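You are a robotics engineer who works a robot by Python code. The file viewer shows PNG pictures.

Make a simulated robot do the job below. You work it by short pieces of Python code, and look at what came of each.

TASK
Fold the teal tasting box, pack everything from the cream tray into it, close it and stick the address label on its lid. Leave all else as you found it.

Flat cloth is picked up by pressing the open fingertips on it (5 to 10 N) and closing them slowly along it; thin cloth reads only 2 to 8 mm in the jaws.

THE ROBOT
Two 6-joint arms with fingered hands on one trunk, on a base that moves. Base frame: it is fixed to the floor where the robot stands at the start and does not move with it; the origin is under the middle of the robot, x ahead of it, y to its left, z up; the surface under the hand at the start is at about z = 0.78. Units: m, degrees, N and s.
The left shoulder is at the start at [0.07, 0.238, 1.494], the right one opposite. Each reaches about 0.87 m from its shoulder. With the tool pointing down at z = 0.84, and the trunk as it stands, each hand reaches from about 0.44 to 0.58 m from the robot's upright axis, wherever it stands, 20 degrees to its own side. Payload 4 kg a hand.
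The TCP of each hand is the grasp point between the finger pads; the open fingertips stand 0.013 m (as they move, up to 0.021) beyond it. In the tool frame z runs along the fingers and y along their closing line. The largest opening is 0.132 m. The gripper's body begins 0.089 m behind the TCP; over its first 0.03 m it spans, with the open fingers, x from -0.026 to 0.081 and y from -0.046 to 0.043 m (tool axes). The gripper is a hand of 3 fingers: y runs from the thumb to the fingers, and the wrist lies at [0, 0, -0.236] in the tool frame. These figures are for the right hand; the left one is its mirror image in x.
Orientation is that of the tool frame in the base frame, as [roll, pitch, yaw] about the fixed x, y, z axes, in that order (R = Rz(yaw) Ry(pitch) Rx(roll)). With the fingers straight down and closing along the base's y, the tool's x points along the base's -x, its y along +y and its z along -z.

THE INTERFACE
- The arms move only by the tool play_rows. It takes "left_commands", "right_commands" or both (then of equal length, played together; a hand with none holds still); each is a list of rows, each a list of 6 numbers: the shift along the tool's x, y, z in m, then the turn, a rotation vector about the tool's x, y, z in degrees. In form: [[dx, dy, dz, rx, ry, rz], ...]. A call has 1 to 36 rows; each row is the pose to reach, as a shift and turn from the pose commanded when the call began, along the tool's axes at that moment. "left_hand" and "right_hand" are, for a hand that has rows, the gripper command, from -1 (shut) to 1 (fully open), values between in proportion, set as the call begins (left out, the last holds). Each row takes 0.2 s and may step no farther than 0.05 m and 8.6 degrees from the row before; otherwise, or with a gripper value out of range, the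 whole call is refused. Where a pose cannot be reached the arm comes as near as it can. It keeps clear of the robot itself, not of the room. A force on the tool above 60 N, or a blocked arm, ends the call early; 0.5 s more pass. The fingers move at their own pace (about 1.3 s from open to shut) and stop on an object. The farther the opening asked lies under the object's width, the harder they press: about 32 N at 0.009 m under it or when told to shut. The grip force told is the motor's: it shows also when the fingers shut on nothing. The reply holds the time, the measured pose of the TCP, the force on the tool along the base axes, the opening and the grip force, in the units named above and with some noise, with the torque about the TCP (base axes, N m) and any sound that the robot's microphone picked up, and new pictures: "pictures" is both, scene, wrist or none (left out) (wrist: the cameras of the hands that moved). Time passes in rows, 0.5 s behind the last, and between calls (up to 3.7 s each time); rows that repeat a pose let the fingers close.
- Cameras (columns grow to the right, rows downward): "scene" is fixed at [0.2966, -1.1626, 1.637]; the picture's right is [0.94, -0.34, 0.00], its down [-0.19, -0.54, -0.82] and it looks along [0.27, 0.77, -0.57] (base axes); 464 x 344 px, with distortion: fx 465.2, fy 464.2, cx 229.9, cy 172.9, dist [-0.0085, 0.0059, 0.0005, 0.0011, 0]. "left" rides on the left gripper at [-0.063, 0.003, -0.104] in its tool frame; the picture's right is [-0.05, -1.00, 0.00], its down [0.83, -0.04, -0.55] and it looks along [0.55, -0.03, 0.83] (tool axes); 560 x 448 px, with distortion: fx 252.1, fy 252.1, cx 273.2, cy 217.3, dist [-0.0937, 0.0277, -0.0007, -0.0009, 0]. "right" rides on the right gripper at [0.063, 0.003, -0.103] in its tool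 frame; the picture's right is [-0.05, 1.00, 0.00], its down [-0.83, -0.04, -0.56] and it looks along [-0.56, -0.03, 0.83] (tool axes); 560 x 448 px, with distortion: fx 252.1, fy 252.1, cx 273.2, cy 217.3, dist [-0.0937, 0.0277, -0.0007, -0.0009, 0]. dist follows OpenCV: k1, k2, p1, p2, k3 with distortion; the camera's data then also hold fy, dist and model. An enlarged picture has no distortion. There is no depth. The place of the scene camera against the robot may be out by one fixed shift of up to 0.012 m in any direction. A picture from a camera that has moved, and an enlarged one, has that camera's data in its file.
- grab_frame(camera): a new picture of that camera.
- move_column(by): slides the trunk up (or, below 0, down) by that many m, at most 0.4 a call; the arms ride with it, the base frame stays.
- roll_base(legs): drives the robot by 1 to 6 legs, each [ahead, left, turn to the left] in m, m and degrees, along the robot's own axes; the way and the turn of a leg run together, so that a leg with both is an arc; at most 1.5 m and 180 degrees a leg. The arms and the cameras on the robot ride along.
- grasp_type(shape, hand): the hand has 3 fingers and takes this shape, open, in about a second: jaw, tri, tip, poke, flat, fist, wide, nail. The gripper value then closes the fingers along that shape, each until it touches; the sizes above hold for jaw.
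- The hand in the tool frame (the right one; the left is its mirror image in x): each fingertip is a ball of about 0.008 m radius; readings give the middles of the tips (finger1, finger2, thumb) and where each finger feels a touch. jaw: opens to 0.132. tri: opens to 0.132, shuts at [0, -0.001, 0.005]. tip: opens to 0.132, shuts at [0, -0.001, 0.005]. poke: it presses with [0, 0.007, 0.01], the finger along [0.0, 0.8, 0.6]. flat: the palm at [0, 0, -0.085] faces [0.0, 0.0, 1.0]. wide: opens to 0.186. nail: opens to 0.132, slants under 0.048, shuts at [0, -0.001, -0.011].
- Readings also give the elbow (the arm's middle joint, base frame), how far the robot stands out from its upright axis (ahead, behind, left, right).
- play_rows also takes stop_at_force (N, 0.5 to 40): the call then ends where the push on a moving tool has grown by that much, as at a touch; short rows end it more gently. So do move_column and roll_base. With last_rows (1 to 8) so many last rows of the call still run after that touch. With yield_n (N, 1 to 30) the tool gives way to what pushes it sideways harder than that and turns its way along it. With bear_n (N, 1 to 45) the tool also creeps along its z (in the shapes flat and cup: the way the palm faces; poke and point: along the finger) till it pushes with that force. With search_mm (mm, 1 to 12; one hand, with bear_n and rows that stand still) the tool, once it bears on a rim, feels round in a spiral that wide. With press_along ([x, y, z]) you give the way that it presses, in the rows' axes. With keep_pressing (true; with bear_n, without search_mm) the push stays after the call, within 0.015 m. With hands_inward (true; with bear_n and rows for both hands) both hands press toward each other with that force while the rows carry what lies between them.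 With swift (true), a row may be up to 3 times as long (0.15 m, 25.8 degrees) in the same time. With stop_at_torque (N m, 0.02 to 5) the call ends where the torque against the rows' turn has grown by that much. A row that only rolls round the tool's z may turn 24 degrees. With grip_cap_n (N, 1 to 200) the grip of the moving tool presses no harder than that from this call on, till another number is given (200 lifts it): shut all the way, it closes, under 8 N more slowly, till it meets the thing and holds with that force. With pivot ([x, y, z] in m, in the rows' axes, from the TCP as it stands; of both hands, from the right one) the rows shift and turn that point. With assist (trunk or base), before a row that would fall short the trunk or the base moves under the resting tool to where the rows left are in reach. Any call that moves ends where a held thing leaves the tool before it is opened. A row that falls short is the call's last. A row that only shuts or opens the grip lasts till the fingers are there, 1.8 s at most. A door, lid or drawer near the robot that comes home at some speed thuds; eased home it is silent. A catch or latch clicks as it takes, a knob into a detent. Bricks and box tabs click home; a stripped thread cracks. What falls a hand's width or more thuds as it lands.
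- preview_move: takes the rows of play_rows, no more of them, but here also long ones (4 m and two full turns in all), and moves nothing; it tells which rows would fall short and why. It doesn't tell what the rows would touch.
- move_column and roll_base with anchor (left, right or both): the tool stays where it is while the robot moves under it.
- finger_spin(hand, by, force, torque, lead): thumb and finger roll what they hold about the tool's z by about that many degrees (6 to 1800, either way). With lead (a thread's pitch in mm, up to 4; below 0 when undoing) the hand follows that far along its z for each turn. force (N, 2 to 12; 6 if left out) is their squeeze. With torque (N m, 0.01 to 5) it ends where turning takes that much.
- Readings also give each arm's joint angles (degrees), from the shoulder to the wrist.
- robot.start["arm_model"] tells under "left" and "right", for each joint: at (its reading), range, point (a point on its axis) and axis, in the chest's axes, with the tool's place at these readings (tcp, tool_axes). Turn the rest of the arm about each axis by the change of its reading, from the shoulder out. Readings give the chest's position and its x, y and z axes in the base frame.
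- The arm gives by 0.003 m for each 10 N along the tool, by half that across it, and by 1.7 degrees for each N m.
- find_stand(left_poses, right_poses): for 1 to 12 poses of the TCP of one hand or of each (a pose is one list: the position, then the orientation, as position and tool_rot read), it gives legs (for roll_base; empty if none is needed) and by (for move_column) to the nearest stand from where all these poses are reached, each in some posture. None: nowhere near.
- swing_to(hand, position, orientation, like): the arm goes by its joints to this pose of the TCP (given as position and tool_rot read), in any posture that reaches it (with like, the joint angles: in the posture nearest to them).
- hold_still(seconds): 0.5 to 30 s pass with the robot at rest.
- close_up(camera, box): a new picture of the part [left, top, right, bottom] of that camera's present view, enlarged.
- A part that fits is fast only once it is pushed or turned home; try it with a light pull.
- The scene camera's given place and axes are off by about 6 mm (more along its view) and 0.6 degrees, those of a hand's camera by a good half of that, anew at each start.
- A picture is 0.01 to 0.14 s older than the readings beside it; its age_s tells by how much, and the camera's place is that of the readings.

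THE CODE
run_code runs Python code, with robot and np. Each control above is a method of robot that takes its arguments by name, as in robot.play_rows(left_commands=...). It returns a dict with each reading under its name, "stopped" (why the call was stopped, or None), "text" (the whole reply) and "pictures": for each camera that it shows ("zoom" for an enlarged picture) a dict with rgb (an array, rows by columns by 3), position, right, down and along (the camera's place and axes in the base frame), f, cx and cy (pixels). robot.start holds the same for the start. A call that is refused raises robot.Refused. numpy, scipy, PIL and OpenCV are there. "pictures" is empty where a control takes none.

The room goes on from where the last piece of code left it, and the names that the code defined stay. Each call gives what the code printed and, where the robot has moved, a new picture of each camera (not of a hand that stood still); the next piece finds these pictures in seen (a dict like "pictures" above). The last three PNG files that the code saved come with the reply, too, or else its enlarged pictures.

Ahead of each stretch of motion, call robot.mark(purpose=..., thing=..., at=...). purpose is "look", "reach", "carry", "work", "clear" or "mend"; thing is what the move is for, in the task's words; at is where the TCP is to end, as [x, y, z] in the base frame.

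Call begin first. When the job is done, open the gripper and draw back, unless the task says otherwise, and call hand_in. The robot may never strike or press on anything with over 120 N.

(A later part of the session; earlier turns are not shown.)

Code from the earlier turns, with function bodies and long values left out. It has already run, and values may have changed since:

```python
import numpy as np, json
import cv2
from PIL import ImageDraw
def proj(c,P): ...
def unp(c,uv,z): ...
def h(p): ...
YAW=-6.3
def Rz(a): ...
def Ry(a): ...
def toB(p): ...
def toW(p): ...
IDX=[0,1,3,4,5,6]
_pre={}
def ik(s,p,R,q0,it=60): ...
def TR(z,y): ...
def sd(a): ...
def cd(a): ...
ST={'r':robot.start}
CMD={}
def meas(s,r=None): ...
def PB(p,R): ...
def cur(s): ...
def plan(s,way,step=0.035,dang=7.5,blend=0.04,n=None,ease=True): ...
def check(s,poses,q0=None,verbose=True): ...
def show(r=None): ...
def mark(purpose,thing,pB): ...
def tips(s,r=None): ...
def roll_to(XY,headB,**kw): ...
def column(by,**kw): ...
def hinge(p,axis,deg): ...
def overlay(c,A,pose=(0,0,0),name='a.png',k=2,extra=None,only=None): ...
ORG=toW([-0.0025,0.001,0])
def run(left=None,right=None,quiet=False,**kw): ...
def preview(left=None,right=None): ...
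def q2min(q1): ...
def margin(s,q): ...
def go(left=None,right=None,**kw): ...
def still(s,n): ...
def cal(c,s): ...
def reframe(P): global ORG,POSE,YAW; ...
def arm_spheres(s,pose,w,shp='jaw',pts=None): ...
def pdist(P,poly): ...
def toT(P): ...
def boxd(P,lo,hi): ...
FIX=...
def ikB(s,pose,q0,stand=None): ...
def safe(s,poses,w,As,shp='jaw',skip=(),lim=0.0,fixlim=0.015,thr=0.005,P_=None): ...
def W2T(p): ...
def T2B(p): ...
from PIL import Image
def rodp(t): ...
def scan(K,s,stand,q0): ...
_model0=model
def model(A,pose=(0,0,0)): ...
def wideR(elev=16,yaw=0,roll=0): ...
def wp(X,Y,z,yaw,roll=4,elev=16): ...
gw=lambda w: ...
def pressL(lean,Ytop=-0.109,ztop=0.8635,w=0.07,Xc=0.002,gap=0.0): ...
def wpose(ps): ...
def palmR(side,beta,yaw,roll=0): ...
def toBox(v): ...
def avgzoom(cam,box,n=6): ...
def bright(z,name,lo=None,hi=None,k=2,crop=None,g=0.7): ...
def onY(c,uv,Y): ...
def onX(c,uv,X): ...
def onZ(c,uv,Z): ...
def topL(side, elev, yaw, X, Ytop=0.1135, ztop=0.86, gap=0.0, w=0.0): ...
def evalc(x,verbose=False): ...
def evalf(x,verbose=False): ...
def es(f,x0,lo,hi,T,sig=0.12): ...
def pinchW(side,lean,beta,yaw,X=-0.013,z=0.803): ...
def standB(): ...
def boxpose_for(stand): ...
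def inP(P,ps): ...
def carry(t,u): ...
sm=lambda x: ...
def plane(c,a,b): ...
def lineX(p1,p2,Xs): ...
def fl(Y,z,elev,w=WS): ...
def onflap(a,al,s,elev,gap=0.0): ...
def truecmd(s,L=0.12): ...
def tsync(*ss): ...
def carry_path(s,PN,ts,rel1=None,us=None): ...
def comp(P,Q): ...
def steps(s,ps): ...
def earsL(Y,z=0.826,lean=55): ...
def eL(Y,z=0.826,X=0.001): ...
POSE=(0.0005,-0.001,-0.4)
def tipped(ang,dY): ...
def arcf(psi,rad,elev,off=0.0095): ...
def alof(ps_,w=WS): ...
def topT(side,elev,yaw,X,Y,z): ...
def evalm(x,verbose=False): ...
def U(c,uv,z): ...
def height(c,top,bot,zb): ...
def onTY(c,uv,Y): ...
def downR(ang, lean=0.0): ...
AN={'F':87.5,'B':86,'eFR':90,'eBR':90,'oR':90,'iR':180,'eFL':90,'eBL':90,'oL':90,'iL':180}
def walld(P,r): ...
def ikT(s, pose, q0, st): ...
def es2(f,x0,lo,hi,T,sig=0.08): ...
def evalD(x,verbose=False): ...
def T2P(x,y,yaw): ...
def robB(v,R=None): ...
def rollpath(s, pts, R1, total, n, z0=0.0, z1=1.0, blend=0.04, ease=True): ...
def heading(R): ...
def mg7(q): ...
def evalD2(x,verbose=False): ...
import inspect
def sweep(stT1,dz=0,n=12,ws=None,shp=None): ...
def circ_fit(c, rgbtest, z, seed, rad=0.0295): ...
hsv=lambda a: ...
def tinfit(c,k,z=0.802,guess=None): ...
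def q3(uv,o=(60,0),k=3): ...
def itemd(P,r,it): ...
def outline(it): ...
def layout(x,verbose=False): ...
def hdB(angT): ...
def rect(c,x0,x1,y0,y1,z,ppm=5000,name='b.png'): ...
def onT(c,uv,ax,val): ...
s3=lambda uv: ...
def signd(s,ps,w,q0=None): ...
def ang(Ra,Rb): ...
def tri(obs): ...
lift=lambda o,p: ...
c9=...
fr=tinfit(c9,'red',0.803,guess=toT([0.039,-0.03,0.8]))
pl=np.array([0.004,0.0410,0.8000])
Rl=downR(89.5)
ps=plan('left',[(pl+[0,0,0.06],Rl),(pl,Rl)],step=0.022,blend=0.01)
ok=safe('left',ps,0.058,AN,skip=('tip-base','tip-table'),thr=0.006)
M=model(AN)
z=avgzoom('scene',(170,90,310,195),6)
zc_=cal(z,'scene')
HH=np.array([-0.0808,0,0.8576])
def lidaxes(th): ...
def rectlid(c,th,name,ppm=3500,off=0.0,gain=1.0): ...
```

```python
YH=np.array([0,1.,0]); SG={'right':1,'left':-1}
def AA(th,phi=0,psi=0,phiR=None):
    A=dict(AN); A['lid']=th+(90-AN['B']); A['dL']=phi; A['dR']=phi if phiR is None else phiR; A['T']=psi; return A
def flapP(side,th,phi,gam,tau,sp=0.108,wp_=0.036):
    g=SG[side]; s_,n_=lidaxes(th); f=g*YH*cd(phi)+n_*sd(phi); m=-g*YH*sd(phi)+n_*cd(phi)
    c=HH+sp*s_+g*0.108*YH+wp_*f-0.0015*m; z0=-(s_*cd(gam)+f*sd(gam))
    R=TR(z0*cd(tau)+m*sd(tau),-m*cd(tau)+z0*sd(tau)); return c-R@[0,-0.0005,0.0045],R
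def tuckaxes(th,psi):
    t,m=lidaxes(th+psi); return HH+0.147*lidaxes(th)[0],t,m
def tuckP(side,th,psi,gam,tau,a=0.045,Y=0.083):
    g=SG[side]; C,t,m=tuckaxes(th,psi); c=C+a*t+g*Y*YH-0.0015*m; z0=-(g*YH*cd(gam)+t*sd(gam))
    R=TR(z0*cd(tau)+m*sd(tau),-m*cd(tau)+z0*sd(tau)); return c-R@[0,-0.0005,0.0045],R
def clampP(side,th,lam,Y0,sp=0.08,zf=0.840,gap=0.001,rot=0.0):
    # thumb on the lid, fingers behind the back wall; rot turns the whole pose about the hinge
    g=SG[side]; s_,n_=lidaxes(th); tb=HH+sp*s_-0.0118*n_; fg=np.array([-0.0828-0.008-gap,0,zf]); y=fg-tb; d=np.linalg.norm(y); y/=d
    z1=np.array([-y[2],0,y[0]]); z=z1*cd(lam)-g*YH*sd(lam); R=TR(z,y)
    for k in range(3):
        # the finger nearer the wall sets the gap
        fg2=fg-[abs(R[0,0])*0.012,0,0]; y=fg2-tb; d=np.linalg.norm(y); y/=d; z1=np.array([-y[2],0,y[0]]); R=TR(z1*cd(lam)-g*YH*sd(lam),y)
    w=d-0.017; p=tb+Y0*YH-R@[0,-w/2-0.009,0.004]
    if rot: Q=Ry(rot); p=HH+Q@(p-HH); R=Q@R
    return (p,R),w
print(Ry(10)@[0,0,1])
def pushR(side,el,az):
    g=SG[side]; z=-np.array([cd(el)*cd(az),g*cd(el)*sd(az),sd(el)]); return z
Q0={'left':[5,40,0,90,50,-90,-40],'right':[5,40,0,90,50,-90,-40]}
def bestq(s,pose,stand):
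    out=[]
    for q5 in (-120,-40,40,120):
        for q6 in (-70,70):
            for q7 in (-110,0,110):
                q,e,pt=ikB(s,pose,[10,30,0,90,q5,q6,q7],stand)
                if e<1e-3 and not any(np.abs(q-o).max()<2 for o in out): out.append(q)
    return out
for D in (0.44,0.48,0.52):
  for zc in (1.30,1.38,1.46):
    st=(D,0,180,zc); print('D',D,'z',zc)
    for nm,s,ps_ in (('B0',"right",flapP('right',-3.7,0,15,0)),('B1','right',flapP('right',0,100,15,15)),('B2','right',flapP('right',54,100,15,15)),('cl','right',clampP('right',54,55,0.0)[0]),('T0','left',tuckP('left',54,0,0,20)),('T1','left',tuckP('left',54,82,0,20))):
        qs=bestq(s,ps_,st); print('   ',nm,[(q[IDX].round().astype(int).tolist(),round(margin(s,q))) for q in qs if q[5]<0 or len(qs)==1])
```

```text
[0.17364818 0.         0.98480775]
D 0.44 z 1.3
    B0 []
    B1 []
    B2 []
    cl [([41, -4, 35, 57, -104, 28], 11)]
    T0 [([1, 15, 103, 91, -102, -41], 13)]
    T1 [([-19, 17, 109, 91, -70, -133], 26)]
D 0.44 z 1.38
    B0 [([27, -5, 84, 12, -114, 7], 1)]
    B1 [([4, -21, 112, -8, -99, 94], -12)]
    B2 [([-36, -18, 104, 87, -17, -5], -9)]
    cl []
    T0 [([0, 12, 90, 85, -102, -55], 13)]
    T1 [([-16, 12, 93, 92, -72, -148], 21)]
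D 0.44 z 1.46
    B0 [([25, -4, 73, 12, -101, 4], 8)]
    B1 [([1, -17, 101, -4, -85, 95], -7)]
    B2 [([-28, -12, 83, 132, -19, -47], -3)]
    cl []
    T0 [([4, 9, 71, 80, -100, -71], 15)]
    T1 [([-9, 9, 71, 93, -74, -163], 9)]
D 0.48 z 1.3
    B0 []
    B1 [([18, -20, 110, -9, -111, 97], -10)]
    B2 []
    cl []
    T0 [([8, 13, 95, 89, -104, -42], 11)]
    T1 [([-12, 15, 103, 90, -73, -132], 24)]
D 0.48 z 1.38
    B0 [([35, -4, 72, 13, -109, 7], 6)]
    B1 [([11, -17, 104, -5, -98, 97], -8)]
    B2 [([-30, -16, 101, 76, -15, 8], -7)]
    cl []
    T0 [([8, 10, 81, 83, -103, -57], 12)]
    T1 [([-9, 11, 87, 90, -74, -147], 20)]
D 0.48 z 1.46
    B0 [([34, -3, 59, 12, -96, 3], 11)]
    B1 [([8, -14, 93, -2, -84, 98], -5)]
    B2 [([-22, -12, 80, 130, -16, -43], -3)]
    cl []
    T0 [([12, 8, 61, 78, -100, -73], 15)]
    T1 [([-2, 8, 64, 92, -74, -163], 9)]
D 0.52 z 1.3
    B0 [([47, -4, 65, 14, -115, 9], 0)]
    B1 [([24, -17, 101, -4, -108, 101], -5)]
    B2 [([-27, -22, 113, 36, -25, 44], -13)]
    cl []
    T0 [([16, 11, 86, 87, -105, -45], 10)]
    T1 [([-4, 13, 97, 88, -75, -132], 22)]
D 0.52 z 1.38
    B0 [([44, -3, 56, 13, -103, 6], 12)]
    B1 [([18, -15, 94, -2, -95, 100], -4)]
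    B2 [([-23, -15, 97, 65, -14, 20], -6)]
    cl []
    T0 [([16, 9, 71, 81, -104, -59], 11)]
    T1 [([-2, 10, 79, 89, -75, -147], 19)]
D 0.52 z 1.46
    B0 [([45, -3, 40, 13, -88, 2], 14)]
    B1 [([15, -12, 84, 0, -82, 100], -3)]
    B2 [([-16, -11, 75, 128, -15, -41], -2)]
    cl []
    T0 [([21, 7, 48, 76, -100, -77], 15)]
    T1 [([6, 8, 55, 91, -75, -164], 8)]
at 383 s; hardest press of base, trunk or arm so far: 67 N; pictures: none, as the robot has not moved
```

```python
def boxclear(s,pose,w,A,pts=None,skip=()):
    n,P,r=arm_spheres(s,pose,w,'jaw',pts); best_=(99,'')
    for k,poly in model(A).items():
        if k.startswith('slot') or k[0]=='e' or k=='base': continue
        d=pdist(P,poly)-r
        for i in np.argsort(d)[:12]:
            key=n[i]+'-'+k
            if any(x in key for x in skip): continue
            if d[i]<best_[0]: best_=(d[i],key)
            break
    return round(best_[0]*1000,1),best_[1]
for lam in (35,45,55,65,75):
    for sp in (0.06,0.085):
        ps_,w=clampP('right',54,lam,0.0,sp=sp,zf=0.843)
        print(lam,sp,'w %.3f'%w,boxclear('right',ps_,w,AA(54,90),skip=('tip-',)),end='  ')
        for D,zc in ((0.42,1.3),(0.42,1.34),(0.45,1.3),(0.45,1.34)):
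            q,e,pt=ikB('right',ps_,[41,-4,0,35,57,-104,28],(D,0,180,zc)); print((round(margin('right',q)),int(q[3]),int(q[5])) if e<1e-3 else '-%d'%(e*1000),end=' ')
        print()
for D,zc in ((0.42,1.3),(0.42,1.34),(0.45,1.3),(0.45,1.34)):
    print(D,zc)
    for nm,ps_,q0 in (('B0',flapP('right',-3.7,0,19,-20),[27,-5,0,84,12,-114,7]),('Bh',flapP('right',0,50,19,5),[27,-5,0,84,12,-114,47]),('B1',flapP('right',8,100,19,28),[4,-11,0,112,-8,-99,94]),('Bm',flapP('right',30,100,19,28),[-16,-8,0,104,27,-57,55]),('B2',flapP('right',54,100,12,28),[-36,-8,0,104,87,-17,-5])):
        q,e,pt=ikB('right',ps_,q0,(D,0,180,zc)); print('   ',nm,q[IDX].round(),round(margin('right',q)),round(e,4))
```

```text
35 0.06 w 0.066 (np.float64(12.5), 'fa0-B')  -2 -22 -28 -44 
35 0.085 w 0.090 (np.float64(10.2), 'fa0-B')  (2, 36, -113) -2 -12 -27 
45 0.06 w 0.066 (np.float64(11.3), 'th0-lid')  (8, 30, -107) -12 -16 -34 
45 0.085 w 0.091 (np.float64(9.5), 'fa0-B')  (4, 44, -111) (10, 28, -103) (12, 19, -103) -18 
55 0.06 w 0.067 (np.float64(9.8), 'th0-lid')  (10, 40, -105) -1 -3 -25 
55 0.085 w 0.092 (np.float64(8.7), 'fa0-B')  (8, 50, -107) (11, 36, -101) (12, 33, -103) -9 
65 0.06 w 0.068 (np.float64(8.1), 'th0-lid')  (12, 45, -101) (14, 24, -96) (15, 24, -97) -19 
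65 0.085 w 0.092 (np.float64(7.8), 'th0-lid')  (11, 53, -102) (12, 39, -98) (13, 39, -100) -2 
75 0.06 w 0.068 (np.float64(5.2), 'palm-B')  (12, 48, -96) (14, 28, -93) (14, 31, -95) -15 
75 0.085 w 0.093 (np.float64(0.9), 'fa2-B')  (11, 55, -97) (12, 41, -94) (13, 43, -96) (9, 10, -91) 
0.42 1.3
    B0 [  16.   -5.  115.   14. -113.   12.] 2 0.0
    Bh [  15.  -11.  118.    6. -115.   54.] -2 0.0353
    B1 [ -6. -15. 132.  12. -98.  93.] -6 0.0
    Bm [-32. -17. 136.  25. -60.  69.] -8 0.0
    B2 [-41. -10. 122.  65. -32.  30.] -1 0.0
0.42 1.34
    B0 [  12.   -5.  112.   14. -106.   10.] 5 0.0
    Bh [  10.  -10.  115.    6. -114.   53.] -1 0.0
    B1 [-10. -13. 128.  14. -90.  91.] -4 0.0
    Bm [-32. -14. 129.  29. -53.  67.] -5 0.0
    B2 [-39.  -8. 114.  75. -29.  19.] 1 0.0
0.45 1.3
    B0 [  20.   -4.  108.   14. -110.   12.] 5 0.0
    Bh [  19.   -9.  111.    8. -115.   56.] 0 0.021
    B1 [ -1. -13. 127.  14. -97.  95.] -3 0.0
    Bm [-25. -15. 132.  24. -61.  73.] -6 0.0
    B2 [-36.  -9. 120.  60. -33.  36.] 0 0.0
0.45 1.34
    B0 [  17.   -4.  105.   14. -104.   10.] 6 0.0
    Bh [  15.   -9.  108.    8. -112.   54.] 1 0.0
    B1 [ -4. -11. 122.  15. -89.  93.] -2 0.0
    Bm [-26. -12. 125.  27. -54.  71.] -3 0.0
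    B2 [-34.  -7. 111.  70. -29.  25.] 2 0.0
at 383 s; hardest press of base, trunk or arm so far: 67 N; pictures: none, as the robot has not moved
```

```python
def flipR(ps):  # same pinch, fingers and thumb swapped
    p,R=ps; c=p+R@[0,-0.0005,0.0045]; R2=R@np.diag([-1,-1,1]); return c-R2@[0,-0.0005,0.0045],R2
def pv_at(stand,left=None,right=None):
    P=boxpose_for(stand); dz=standB()[3]-stand[3]; f=lambda L:[(inP(P,p)[0]+[0,0,dz],inP(P,p)[1]) for p in L] if L else None
    return preview(f(left),f(right))['text']
def Bpath(side,tau1,gam0=19,gam1=0,fin=True,tau0=0,phi1=97,th1=54):
    out=[]
    for u in np.linspace(0,1,6): out.append(flapP(side,-3.7+10*u*u,8+(phi1-8)*u,gam0+(gam1-gam0)*u,tau0+(tau1-tau0)*u))
    for u in np.linspace(0,1,6)[1:]: out.append(flapP(side,6.3+(th1-6.3)*u,phi1,gam1,tau1))
    return [flipR(p) for p in out] if fin else out
tsync('right','left')
for D,zc in ((0.45,1.48),(0.50,1.48),(0.55,1.48),(0.45,1.36)):
  for tau,fin in ((15,False),(25,True)):
    K=Bpath('right',tau,fin=fin); mm,o=scan(K,'right',(D,0,180,zc),[25,-4,0,73,12,-101,4 if not fin else -160])
    print(D,zc,tau,'my margin %.1f'%mm,'q2',[int(round(a[0][1])) for a in o],'q1',[int(a[0][0]) for a in o[::2]])
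    p0,R0=cur('right'); P=boxpose_for((D,0,180,zc))
    pre=[]
    if fin: pre=[(K[0][0],K[0][1]@Rz(120)),(K[0][0],K[0][1]@Rz(60))]
    print('    ',pv_at((D,0,180,zc),right=pre+K)[:330].replace('\n',' | '))
```

```text
0.45 1.48 15 my margin -5.5 q2 [-2, -5, -7, -9, -11, -12, -14, -15, -15, -13, -12] q1 [23, 17, 11, -3, -19, -25]
     right hand would fall short: row 5, 6, 7, 8, 9, 10, 11 (row 5: the arm would meet the robot's body; short by 0.011 m and 13.0 degrees; the last pose is in reach with the trunk moved by 0.05 m; with assist the robot looks for a place from which the rows are in reach) | right fingertips at the last pose, as now bent (base frame): [[
0.45 1.48 25 my margin 2.8 q2 [-2, -4, -5, -6, -6, -5, -6, -6, -6, -6, -5] q1 [23, 19, 12, -3, -18, -23]
     every row is in reach | right fingertips at the last pose, as now bent (base frame): [[0.548, -0.362, 0.736], [0.555, -0.375, 0.756], [0.528, -0.404, 0.731]]
0.5 1.48 15 my margin -3.5 q2 [-2, -4, -6, -8, -9, -10, -11, -12, -13, -12, -11] q1 [34, 27, 20, 5, -10, -17]
     right hand would fall short: row 6, 7, 8, 9, 10, 11 (row 6: the arm would meet the robot's body; short by 0.003 m and 3.0 degrees; the last pose is in reach with the trunk moved by 0.05 m; with assist the robot looks for a place from which the rows are in reach) | right fingertips at the last pose, as now bent (base frame): [[0.56
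0.5 1.48 25 my margin 1.1 q2 [-2, -3, -5, -5, -5, -4, -5, -5, -5, -5, -5] q1 [34, 29, 21, 5, -9, -15]
     every row is in reach | right fingertips at the last pose, as now bent (base frame): [[0.581, -0.4, 0.736], [0.588, -0.412, 0.756], [0.561, -0.442, 0.731]]
0.55 1.48 15 my margin -1393.8 q2 [-1, -3, 14, 48, 35, 37, 99, 147, 147, 147, 147] q1 [57, 170, 170, 36, -66, -66]
     right hand would fall short: row 8, 9, 10, 11 (row 8: the arm would meet the robot's body; short by 0.018 m and 9.0 degrees; another posture of the arm reaches the last pose; with assist the robot looks for a place from which the rows are in reach) | right fingertips at the last pose, as now bent (base frame): [[0.596, -0.484, 0.7
0.55 1.48 25 my margin -20.9 q2 [-1, -3, -4, -4, -4, -4, -4, -5, -5, -5, -4] q1 [57, 43, 33, 15, 0, -6]
     every row is in reach | right fingertips at the last pose, as now bent (base frame): [[0.614, -0.437, 0.736], [0.621, -0.45, 0.756], [0.594, -0.479, 0.731]]
0.45 1.36 15 my margin -12.6 q2 [-2, -6, -9, -12, -14, -16, -20, -23, -23, -23, -20] q1 [27, 22, 16, 1, -20, -33]
     right hand would fall short: row 3, 4, 5, 6, 7, 8, 9, 10, 11 (row 3: joint 5 at its end (1 is at the shoulder); short by 0.014 m and 18.0 degrees; no clear posture reaches the last pose from here; it does with the base 0.071 m ahead and 0.071 to the left; it does with the tool turned by [4.0, -8.0, 12.0] degrees about the base a
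0.45 1.36 25 my margin -16.3 q2 [-2, -5, -7, -8, -7, -7, -9, -10, -10, -10, -9] q1 [26, 23, 17, 0, -19, -31]
     right hand would fall short: row 1, 4, 5, 6, 7, 11, 12, 13 (row 1: joint 5 at its end (1 is at the shoulder); short by 0.066 m and 22.0 degrees; another posture of the arm reaches the last pose; with assist the robot looks for a place from which the rows are in reach) | right fingertips at the last pose, as now bent (base frame):
at 383 s; hardest press of base, trunk or arm so far: 67 N; pictures: scene
```

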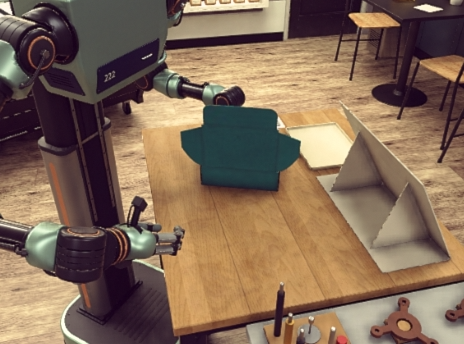

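```python
def labelR(yaw,el,under='thumb'):
    z=np.array([sd(yaw)*cd(el),-cd(yaw)*cd(el),-sd(el)]); return TR(z,[0,0,1] if under=='thumb' else [0,0,-1])
for st in ((-0.33,0.215,-15),(-0.35,0.26,-25),(-0.30,0.20,-25),(-0.30,0.22,-5)):
    print(st,'box',(np.array(st[:2])+0.45*np.array([cd(st[2]),sd(st[2])])).round(3))
    for zc in (1.22,1.30):
        row=[]
        for yaw in (0,20,35):
            for el in (10,25):
                q,e,pt=ikT('left',(np.array([0.314,0.385,0.853]),labelR(yaw,el)),[30,30,0,50,90,-100,-70],(st[0],st[1],st[2],zc))
                row.append('%d/%d: '%(yaw,el)+(str(q[[3,5]].round().astype(int).tolist()) if e<1e-3 else '-%d'%(e*1000)))
        print('   ',zc,row)
for zc in (1.48,1.30):
    st=(0.45,0,180,zc)
    for psi in (0,40,75,85):
        ps_=tuckP('left',54,psi,0,10); q,e,pt=ikB('left',ps_,[4,9,0,71,80,-100,-71-psi],st); print(zc,psi,q[IDX].round(),round(margin('left',q)),round(e,4),boxclear('left',ps_,0.003,AA(54,89,psi),pt,skip=('tip-T','0-T')))
for lam,Y0 in ((55,0.02),(65,0.02),(55,0.04)):
  for fl_ in (0,1):
    for rot in (0,18,36):
        ps_,w=clampP('right',54,lam,Y0,sp=0.085,zf=0.843,rot=rot)
        if fl_: ps_=flipR(ps_)
        q,e,pt=ikB('right',ps_,[41,-4,0,35,57,-104,28-180*fl_],(0.45,0,180,1.30)); print(lam,Y0,fl_,rot,q[IDX].round(),round(margin('right',q)),round(e,4),boxclear('right',ps_,w,AA(54+rot,89,100),pt,skip=('tip-',)))
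```

```text
(-0.33, 0.215, -15) box [0.105 0.099]
    1.22 ['0/10: -1', '0/25: [46, -94]', '20/10: [63, -69]', '20/25: [74, -67]', '35/10: [80, -45]', '35/25: [89, -47]']
    1.3 ['0/10: -67', '0/25: -12', '20/10: [36, -77]', '20/25: [57, -68]', '35/10: [61, -53]', '35/25: [74, -48]']
(-0.35, 0.26, -25) box [0.058 0.07 ]
    1.22 ['0/10: [36, -93]', '0/25: [56, -85]', '20/10: [69, -58]', '20/25: [80, -53]', '35/10: [85, -33]', '35/25: [94, -30]']
    1.3 ['0/10: -42', '0/25: [30, -87]', '20/10: [47, -68]', '20/25: [64, -58]', '35/10: [67, -44]', '35/25: [79, -36]']
(-0.3, 0.2, -25) box [0.108 0.01 ]
    1.22 ['0/10: [49, -92]', '0/25: [66, -81]', '20/10: [75, -57]', '20/25: [86, -44]', '35/10: -71', '35/25: -106']
    1.3 ['0/10: -23', '0/25: [46, -86]', '20/10: [55, -69]', '20/25: [71, -55]', '35/10: [72, -46]', '35/25: [85, -31]']
(-0.3, 0.22, -5) box [0.148 0.181]
    1.22 ['0/10: -2', '0/25: [46, -96]', '20/10: [63, -75]', '20/25: [74, -75]', '35/10: [80, -54]', '35/25: [89, -59]']
    1.3 ['0/10: -58', '0/25: -12', '20/10: [36, -78]', '20/25: [57, -73]', '35/10: [61, -58]', '35/25: [74, -57]']
1.48 0 [  6.   9.  57.  88. -97. -81.] 18 0.0 (np.float64(3.0), 'th1-T')
1.48 40 [   2.    9.   58.   90.  -89. -124.] 19 0.0 (np.float64(3.0), 'th1-T')
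1.48 75 [   4.    8.   47.   94.  -86. -167.] 5 0.0 (np.float64(3.0), 'th1-T')
1.48 85 [   7.    8.   41.   95.  -86. -172.] 0 0.0374 (np.float64(2.9), 'th1-T')
1.3 0 [ -2.  16. 100.  99. -94. -46.] 21 0.0 (np.float64(3.0), 'th1-T')
1.3 40 [ -9.  17. 103.  97. -86. -90.] 26 0.0 (np.float64(3.0), 'th1-T')
1.3 75 [ -11.   16.   99.   98.  -81. -131.] 25 0.0 (np.float64(3.0), 'th1-T')
1.3 85 [ -11.   15.   97.   99.  -80. -143.] 24 0.0 (np.float64(2.9), 'th1-T')
55 0.02 0 0 [  42.   -2.   34.   58. -105.   26.] 10 0.0 (np.float64(8.7), 'fa0-B')
55 0.02 0 18 [  29.   -2.   60.   55. -102.   20.] 11 0.0 (np.float64(9.6), 'th0-lid')
55 0.02 0 36 [ 19.  -3.  74.  53. -96.   9.] 8 0.0 (np.float64(9.6), 'th0-lid')
55 0.02 1 0 [  42.   -2.   35.   58. -105. -154.] 10 0.0 (np.float64(-0.9), 'fc0-lid')
55 0.02 1 18 [  29.   -2.   60.   55. -102. -160.] 11 0.0 (np.float64(-0.9), 'fc0-lid')
55 0.02 1 36 [  19.   -3.   75.   53.  -96. -171.] 1 0.0 (np.float64(-0.9), 'fc0-lid')
65 0.02 0 0 [  36.    0.   40.   68. -102.   26.] 13 0.0 (np.float64(7.8), 'th0-lid')
65 0.02 0 18 [ 26.   0.  58.  66. -98.  17.] 12 0.0 (np.float64(7.8), 'th0-lid')
65 0.02 0 36 [ 19.   0.  69.  65. -92.   4.] 10 0.0 (np.float64(7.8), 'th0-lid')
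65 0.02 1 0 [  36.    0.   40.   68. -102. -153.] 13 0.0 (np.float64(-3.3), 'fc0-lid')
65 0.02 1 18 [  26.    0.   58.   66.  -98. -163.] 9 0.0 (np.float64(-3.3), 'fc0-lid')
65 0.02 1 36 [  19.    0.   69.   65.  -92. -172.] 0 0.0176 (np.float64(-3.3), 'fc0-lid')
55 0.04 0 0 [  42.   -0.   35.   59. -106.   25.] 9 0.0 (np.float64(8.7), 'fa0-B')
55 0.04 0 18 [  29.   -0.   60.   57. -103.   20.] 12 0.0 (np.float64(9.6), 'th0-lid')
55 0.04 0 36 [ 19.  -0.  75.  55. -96.   9.] 10 0.0 (np.float64(9.6), 'th0-lid')
55 0.04 1 0 [  42.   -0.   35.   59. -107. -155.] 8 0.0 (np.float64(-0.9), 'fc0-lid')
55 0.04 1 18 [  28.   -0.   60.   57. -103. -160.] 12 0.0 (np.float64(-0.9), 'fc0-lid')
55 0.04 1 36 [  19.   -0.   75.   55.  -96. -171.] 1 0.0 (np.float64(-0.9), 'fc0-lid')
at 383 s; hardest press of base, trunk or arm so far: 67 N; pictures: none, as the robot has not moved
```

```python
tsync('left'); p0,R0=cur('left'); print(p0)
pw=np.array([0.020,-0.1155,0.848]); Rw=downR(90); pa=pw+[0,0,0.037]
psA=plan('left',[(np.array([p0[0],p0[1]-0.002,0.888]),Rw),(pa,Rw)],step=0.042,blend=0.025)
ok=safe('left',psA,0.058,AN,skip=('tip-base','tip-table'),thr=0.005); print(ok,[p[0].round(3).tolist() for p in psA])
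PN=T2P(0.103,0.061,160); PN[2]=(PN[2]+180)%360-180; print(PN)
_s=CMD['left']; CMD['left']=PB(pw,Rw)
ts=[0.5*t+0.5*sm(t) for t in np.linspace(0,1,15)[1:]]
cp,PP=carry_path('left',PN,ts); print(steps('left',cp)); o=check('left',cp,q0=check('left',psA+[(pw,Rw)],verbose=False)[-1][0])
for P_,ps_,(q,pt) in list(zip(PP,cp,o))[::2]:
    V=toT(np.vstack(list(model(AN,P_).values()))); n_,S_,r_=arm_spheres('left',ps_,0.009,'jaw',pt); Mm=model(AN,P_)
    d=np.min([pdist(S_,Mm[k])-r_ for k in ('lid','T','dL','dR')],0)
    print(np.round(P_,3),'disp %.3f'%boxd(V,*FIX['disp']).min(),'minX %.3f'%V[:,0].min(),'arm-lid %.3f'%d.min(),round(margin('left',q)))
CMD['left']=_s
```

```text
[0.00331336 0.04048278 0.79986667]
left rows 7 min margin 6.3 err 0.0000 jump 7 end q [  -3.   29.  114.   31. -108. -147.]
True [[0.003, 0.04, 0.821], [0.003, 0.039, 0.86], [0.005, 0.023, 0.888], [0.009, -0.017, 0.887], [0.014, -0.057, 0.886], [0.018, -0.097, 0.885], [0.02, -0.116, 0.885]]
[-0.12871975 -0.01487097 91.6       ]
(np.float64(0.011), np.float64(8.1))
left rows 14 min margin 9.3 err 0.0000 jump 8 end q [ -23.   13.  129.   12. -106.  -59.]
[-0.009  0.004  3.939] disp 0.055 minX -0.061 arm-lid 0.054 12
[-0.035  0.011 15.222] disp 0.079 minX -0.068 arm-lid 0.056 11
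[-0.066  0.015 29.71 ] disp 0.076 minX -0.060 arm-lid 0.056 11
[-0.094  0.013 45.8  ] disp 0.079 minX -0.050 arm-lid 0.056 10
[-0.114  0.005 61.89 ] disp 0.099 minX -0.052 arm-lid 0.056 10
[-0.125 -0.004 76.378] disp 0.124 minX -0.038 arm-lid 0.056 9
[-0.129 -0.012 87.661] disp 0.135 minX -0.020 arm-lid 0.056 9
at 383 s; hardest press of base, trunk or arm so far: 67 N; pictures: scene
```

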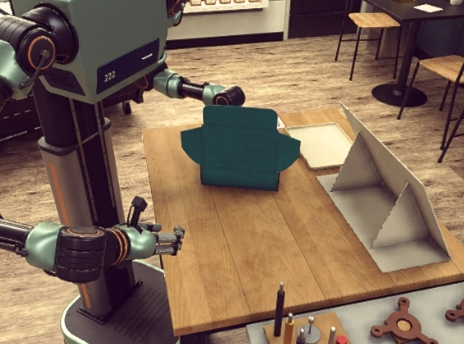

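```python
mark('reach','end wall of the teal box, to turn the box for closing',pw)
r=go(left=psA,quiet=True); print(r['stopped'],r['left_force'])
r2=robot.grab_frame(camera='left'); cl=r2['pictures']['left']; c10=cal(cl,'left'); overlay(c10,AN,POSE,'a.png',2)
if r['stopped'] is None:
    ps=plan('left',[(pw,Rw)],step=0.015)
    r=go(left=ps+[ps[-1]]*5,left_hand=-1,grip_cap_n=18)
    print(tips('left').round(4))
```

```text
None [-0.8, -0.2, -0.2]
t 387.4 stopped: None
  left B [ 0.0205 -0.1149  0.8481] z [-0.002  0.005 -1.   ] y [0.002 1.    0.005] F [ 0.4  1.  -0.8] T [-0.   -0.01 -0.01] w 0.005 g 13.5 dev [0.0005 0.0006 0.0001]
  right B [-0.5587  0.0874  1.0192] z [ 0.809 -0.306 -0.502] y [-0.354 -0.935 -0.001] F [ 0.2  0.8 -1.2] T [0.01 0.   0.01] w 0.0279 g 0.0 dev [ 0.0005 -0.0001 -0.0007]
   | left_mean force: [-0.18, -0.01, 0.18]
   | left_touch: [[-0.0114, 0.004, 0.0063], [0.0112, 0.0051, 0.0065], [-0.0002, -0.0049, 0.0042]]
   | right_mean force: [-0.02, -0.12, -0.17]
   | left joints allow a turn about the tool's z of: [20.0, -320.0]
   | hardest press of base, trunk or arm so far: 67 N
   | stops so far: 2, the hardest at 71 N
[[ 0.0317 -0.1028  0.8427]
 [ 0.0089 -0.1028  0.8418]
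 [ 0.0212 -0.1282  0.8428]]
at 387 s; hardest press of base, trunk or arm so far: 67 N; pictures: scene, left, a.png
```

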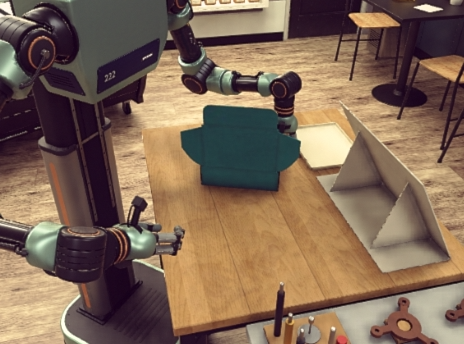

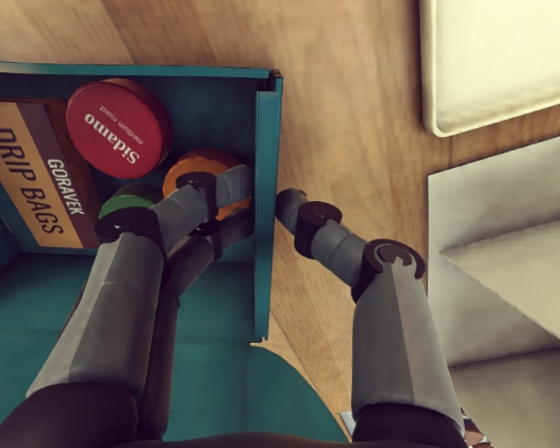

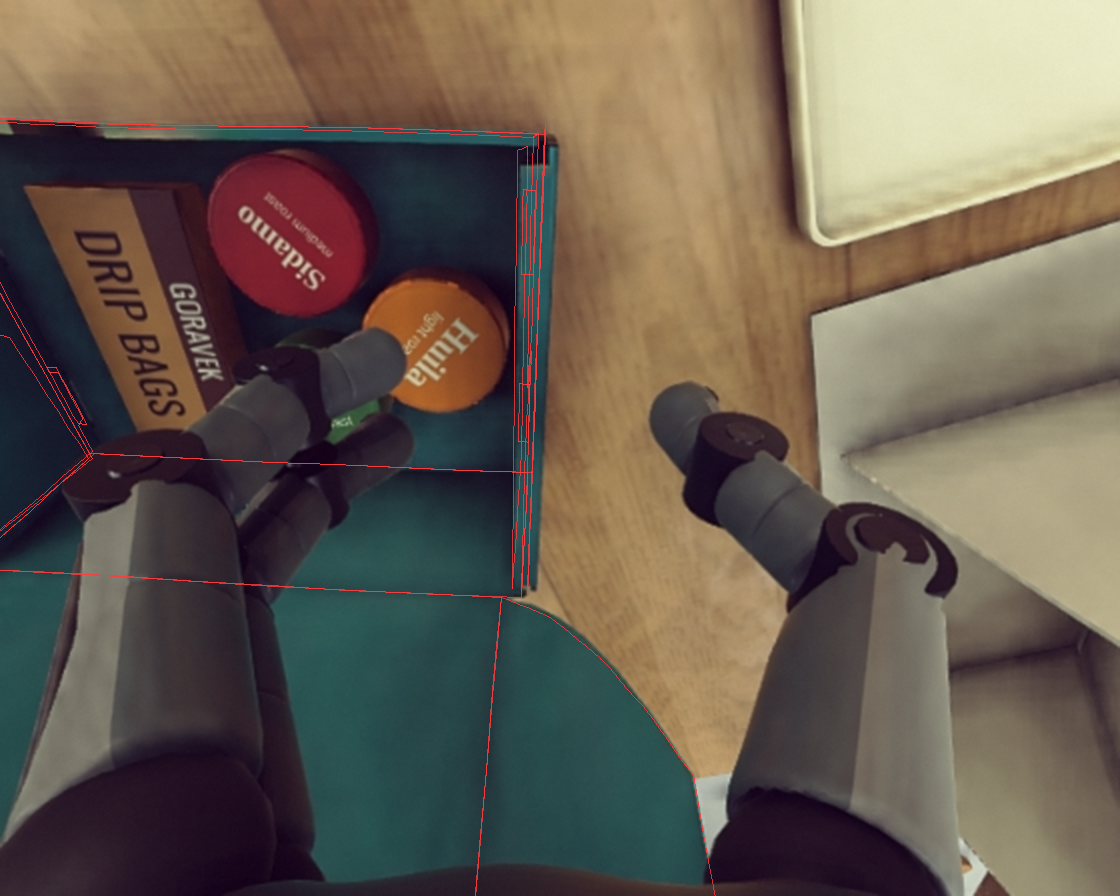

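```python
cp,PP=carry_path('left',PN,ts); print(steps('left',cp))
mark('carry','teal box, turned so that its front faces the robot',cp[-1][0])
r=go(left=cp)
r2=robot.grab_frame(camera='left'); cl=r2['pictures']['left']; c11=cal(cl,'left'); overlay(c11,AN,PN,'a.png',2)
r2=robot.grab_frame(camera='scene'); overlay(cal(r2['pictures']['scene'],'scene'),AN,PN,'b.png',3)
```

```text
(np.float64(0.011), np.float64(8.1))
t 390.8 stopped: None
  left B [-0.0133  0.0082  0.85  ] z [ 0.003  0.004 -1.   ] y [-1.    -0.024 -0.003] F [ 0.1 -0.4 -0.9] T [-0.    0.01 -0.07] w 0.0062 g 18.2 dev [ 0.0005 -0.0002  0.002 ]
  right B [-0.5589  0.0873  1.0191] z [ 0.809 -0.306 -0.502] y [-0.354 -0.935 -0.001] F [-0.2 -0.5  1.4] T [0.02 0.05 0.  ] w 0.0279 g 0.1 dev [ 0.0004 -0.0002 -0.0008]
   | left_touch: [[-0.0106, 0.0045, 0.0048], [0.0116, 0.0065, 0.0052], [0.0004, -0.0041, 0.0031]]
   | left joints allow a turn about the tool's z of: [110.0, -230.0]
   | hardest press of base, trunk or arm so far: 67 N
   | stops so far: 2, the hardest at 71 N
at 391 s; hardest press of base, trunk or arm so far: 67 N; pictures: scene, left, a.png, b.png
```

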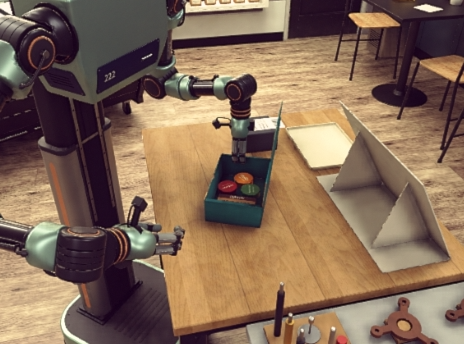

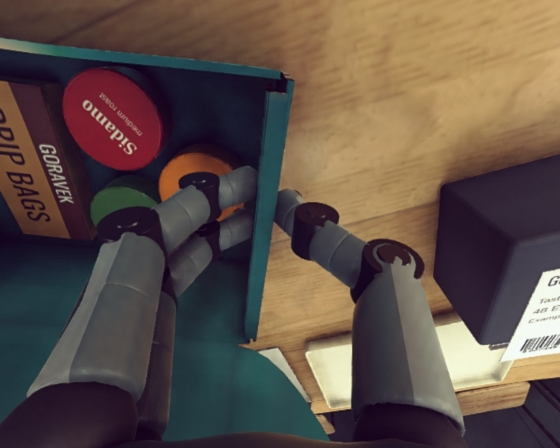

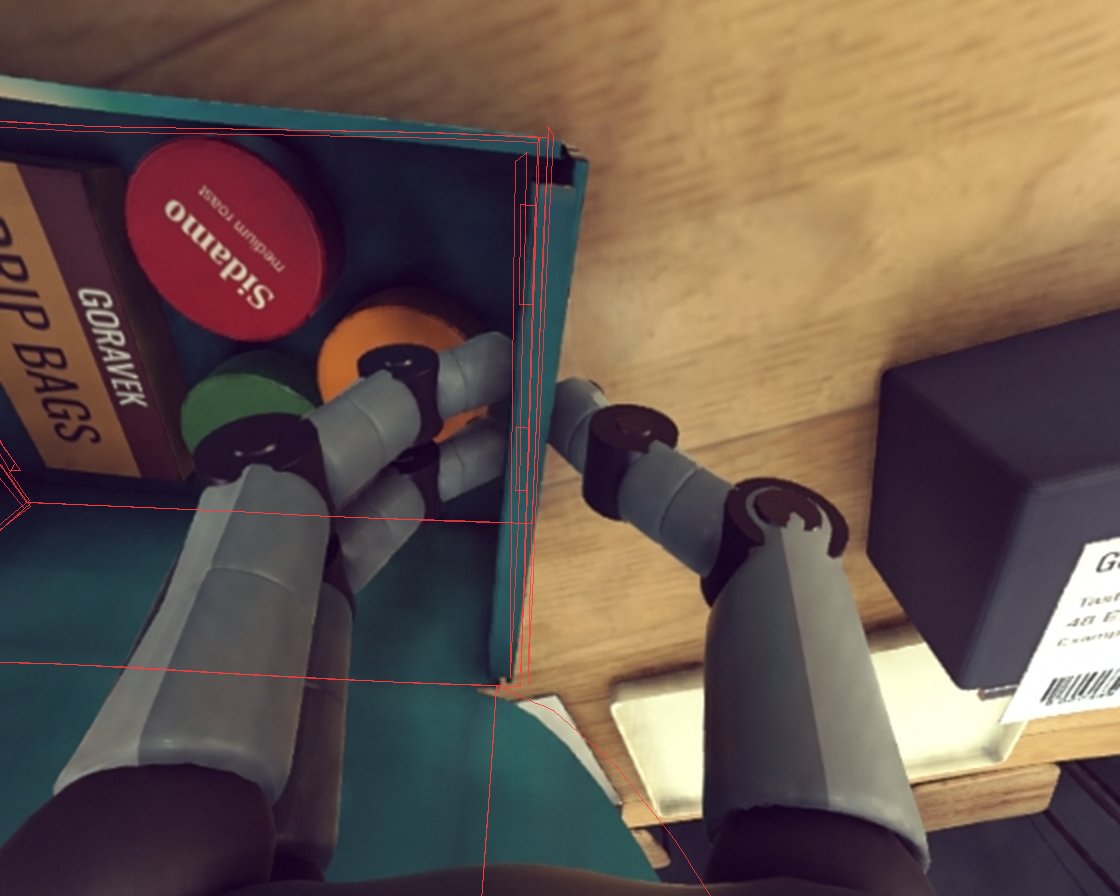

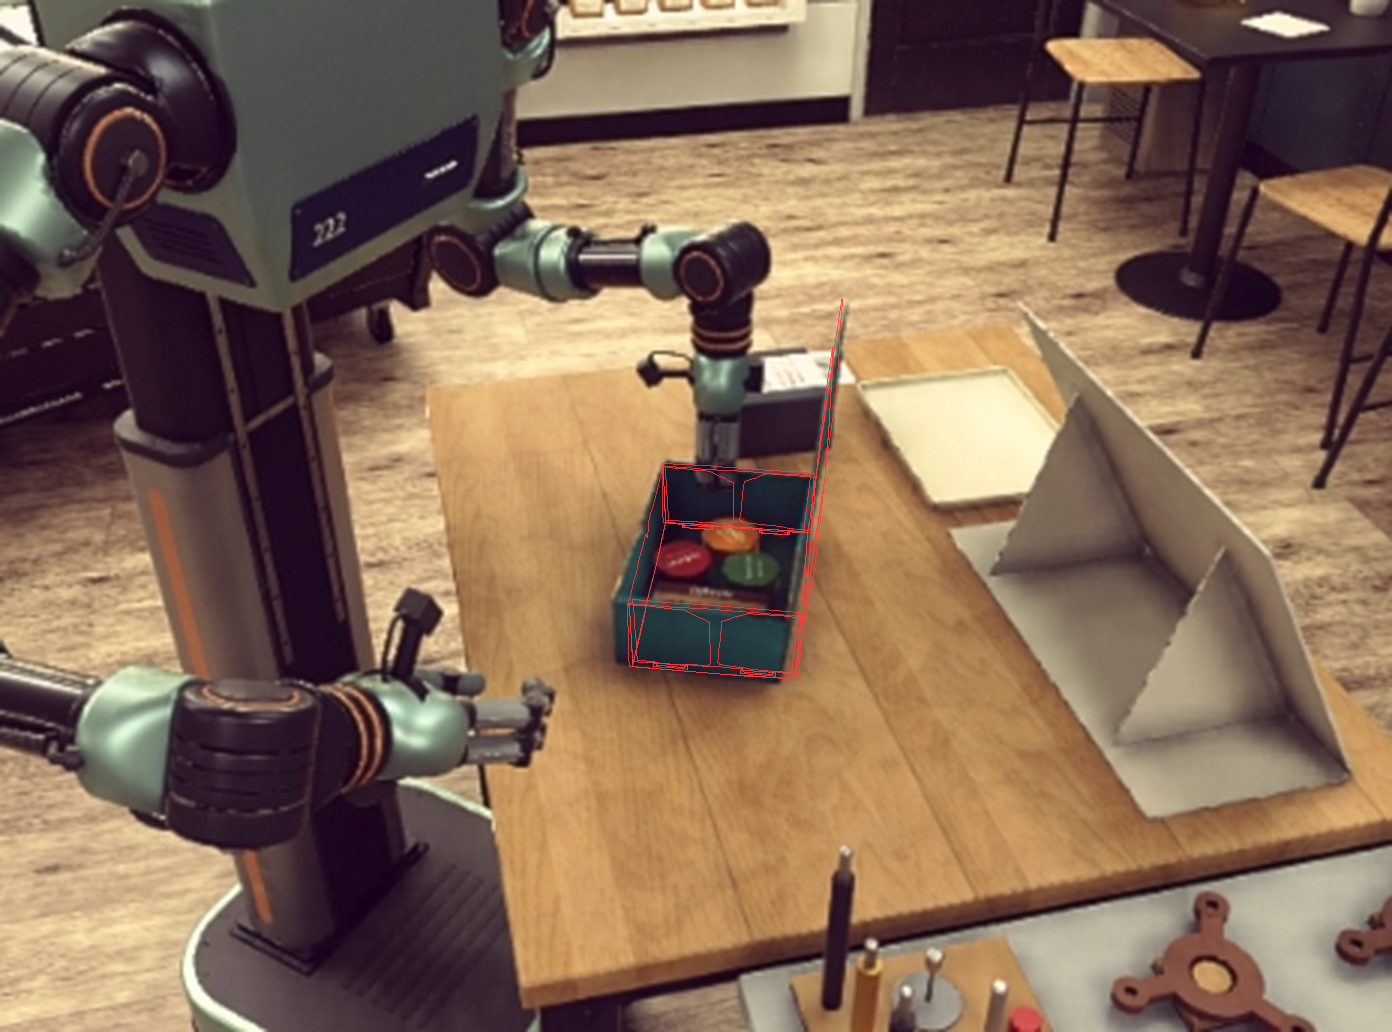

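```python
mark('clear','teal box',cur('left')[0]+[0,0,0.155])
t0=ST['r']['time']; r=run(left=still('left',1),left_hand=gw(0.036),quiet=True); print(r['time']-t0,r['left_width'],r['stopped'],r['left_force'])
if r['left_width']>0.02:
    r=column(1.48-standB()[3]); show(r)
    r2=robot.grab_frame(camera='left'); cl=r2['pictures']['left']; c12=cal(cl,'left')
    PG=np.array(comp(PN,(0.0087,0.0012,-4.3))); overlay(c12,AN,PG,'a.png',2)
    r2=robot.grab_frame(camera='right'); cr=r2['pictures']['right']; c13=cal(cr,'right'); overlay(c13,AN,PG,'b.png',2)
```

```text
1.3000000000000114 0.0354 None [0.2, 0.7, 0.4]
t 394.5 stopped: None
  left B [-0.0138  0.008   1.0023] z [ 0.003  0.004 -1.   ] y [-1.    -0.026 -0.003] F [-0.4 -0.3  0.3] T [-0.03 -0.01  0.  ] w 0.0357 g 0.1 dev [0. 0. 0.]
  right B [-0.559   0.0882  1.1733] z [ 0.81  -0.304 -0.502] y [-0.352 -0.936 -0.002] F [-1.1 -0.3  0.3] T [ 0.04  0.   -0.01] w 0.0279 g 0.1 dev [0. 0. 0.]
   | hardest press of base, trunk or arm so far: 67 N
   | stops so far: 2, the hardest at 71 N
at 394 s; hardest press of base, trunk or arm so far: 67 N; pictures: scene, right, left, a.png, b.png
```

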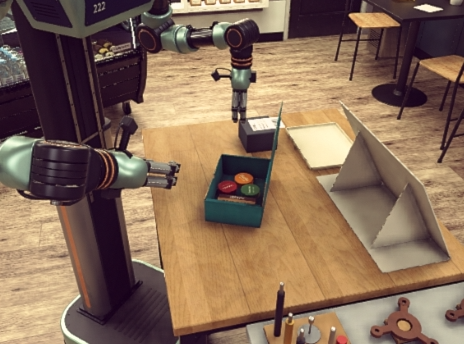

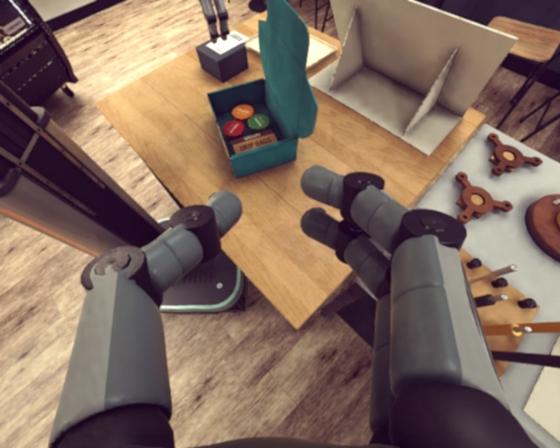

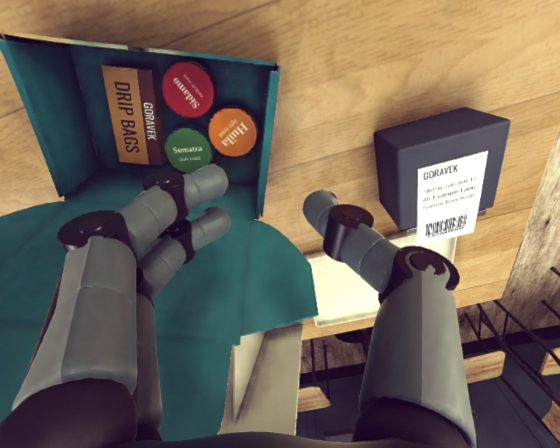

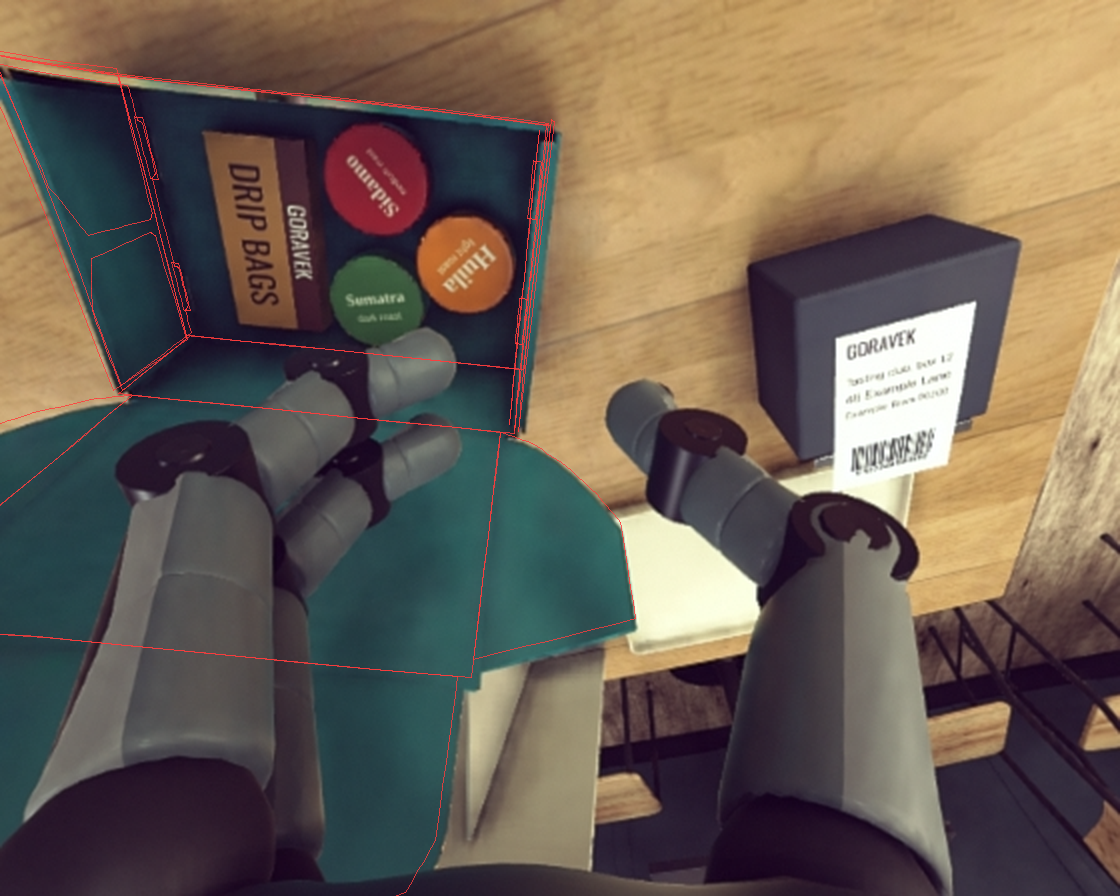

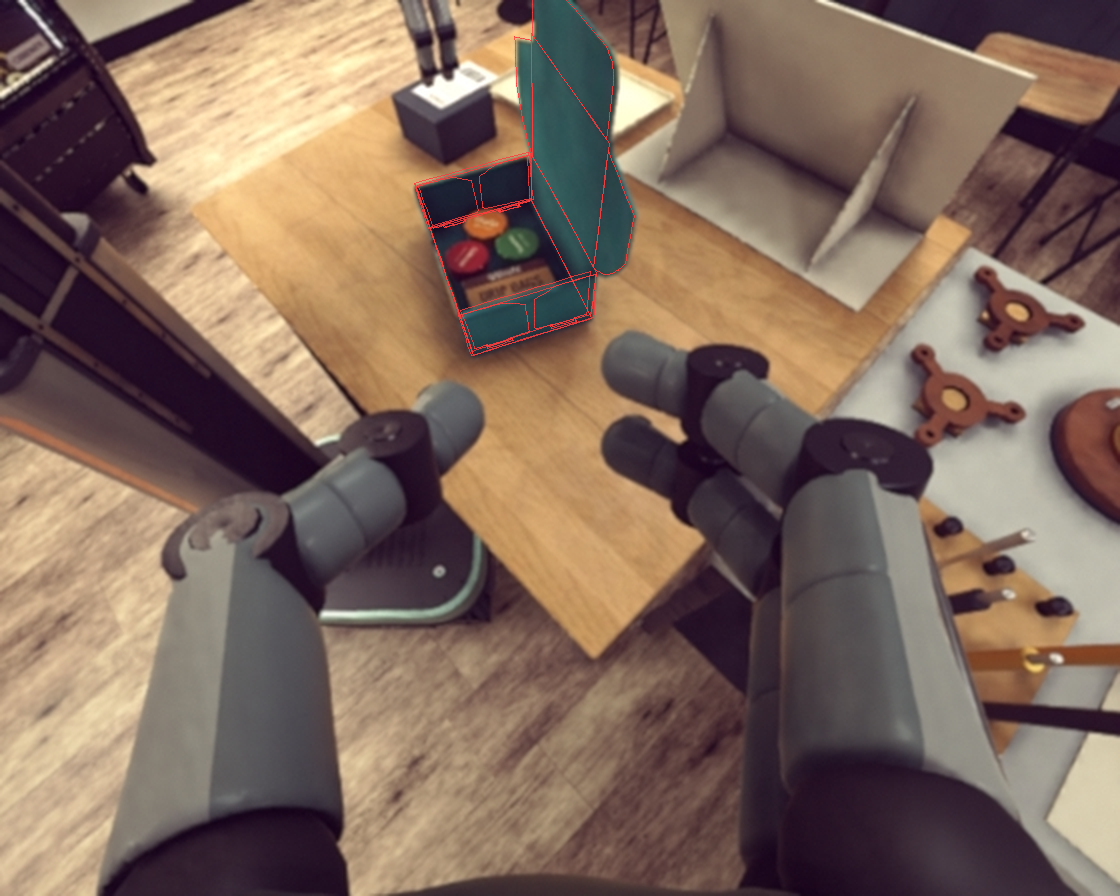

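```python
reframe(comp(PG,(-0.0015,-0.0005,0)))
print(W2T(ORG).round(4),YAW+6.3)
stT=toT([0.45,0,0]); hT=(YAW+6.3+180+180)%360-180; print(stT.round(3),hT)
sweep([stT[0],stT[1],hT])
# base outline from two cameras
sc=cal(robot.grab_frame(camera='scene')['pictures']['scene'],'scene')
s0=standB(); rob=lambda P:(toB(P)-np.r_[s0[:2],0])@Rz(s0[2])
for zb in (0.15,0.2,0.25,0.3):
    print(zb,'right cam',[rob(unp(c13,h(uv),zb)[0])[:2].round(3).tolist() for uv in ((330,622),(440,620),(478,595),(487,555))],'scene',[rob(unp(sc,s3(uv),zb)[0])[:2].round(3).tolist() for uv in ((420,780),(185,970),(230,1020))])
```

```text
frame [ 0.6893 -0.1432  0.    ] 149.4 robot at [0.372 0.055 1.481]
[0.096  0.0627 0.    ] 155.70000000000005
[-0.314  0.248  0.   ] -24.299999999999955
0.0 base T [-0.266  0.166  0.   ]
0.5 base T [-0.287  0.209  0.   ]
1.0 base T [-0.314  0.248  0.   ]
left-box (np.float64(0.086), 'abox', 'T', np.float64(0.0))
0.15 right cam [[-0.126, -0.207], [0.121, -0.205], [0.203, -0.153], [0.22, -0.065]] scene [[-0.212, 0.281], [-0.265, -0.132], [-0.162, -0.159]]
0.2 right cam [[-0.103, -0.212], [0.134, -0.21], [0.212, -0.161], [0.228, -0.076]] scene [[-0.177, 0.245], [-0.228, -0.155], [-0.128, -0.181]]
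0.25 right cam [[-0.079, -0.218], [0.146, -0.215], [0.221, -0.168], [0.237, -0.088]] scene [[-0.141, 0.208], [-0.191, -0.178], [-0.094, -0.202]]
0.3 right cam [[-0.056, -0.223], [0.159, -0.221], [0.229, -0.176], [0.245, -0.1]] scene [[-0.106, 0.172], [-0.154, -0.2], [-0.061, -0.224]]
at 394 s; hardest press of base, trunk or arm so far: 67 N; pictures: none, as the robot has not moved
```

```python
mark('reach','dust flaps of the teal box',flapP('left',-3.7,0,19,0)[0])
r=roll_to([0.45,0],180); show(r); print(standB())
for s in ('left','right'): print(r[s+'_joint angles'])
overlay(cal(robot.grab_frame(camera='left')['pictures']['left'],'left'),AN,POSE,'a.png',2)
```

```text
t 396.5 stopped: None
  left B [ 0.1651 -0.2616  1.0031] z [ 0.004 -0.    -1.   ] y [-0.373  0.928 -0.002] F [ 0.1  1.2 -0.7] T [-0.04  0.    0.01] w 0.0357 g 0.0 dev [0. 0. 0.]
  right B [0.0515 0.2763 1.1734] z [ 0.001 -0.865 -0.502] y [-1.     0.001 -0.003] F [ 0.2 -0.1 -0.5] T [-0.01 -0.02 -0.01] w 0.0279 g 0.1 dev [0. 0. 0.]
   | hardest press of base, trunk or arm so far: 67 N
   | stops so far: 2, the hardest at 71 N
[   0.44925111    0.00274432 -180.35097242    1.4796    ]
[-23.2, 12.5, 0.0, 130.0, 12.0, -105.9, -59.4]
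[-4.6, 55.9, 0.0, 101.7, 115.0, -82.8, 6.6]
at 397 s; hardest press of base, trunk or arm so far: 67 N; pictures: scene, right, left, a.png
```

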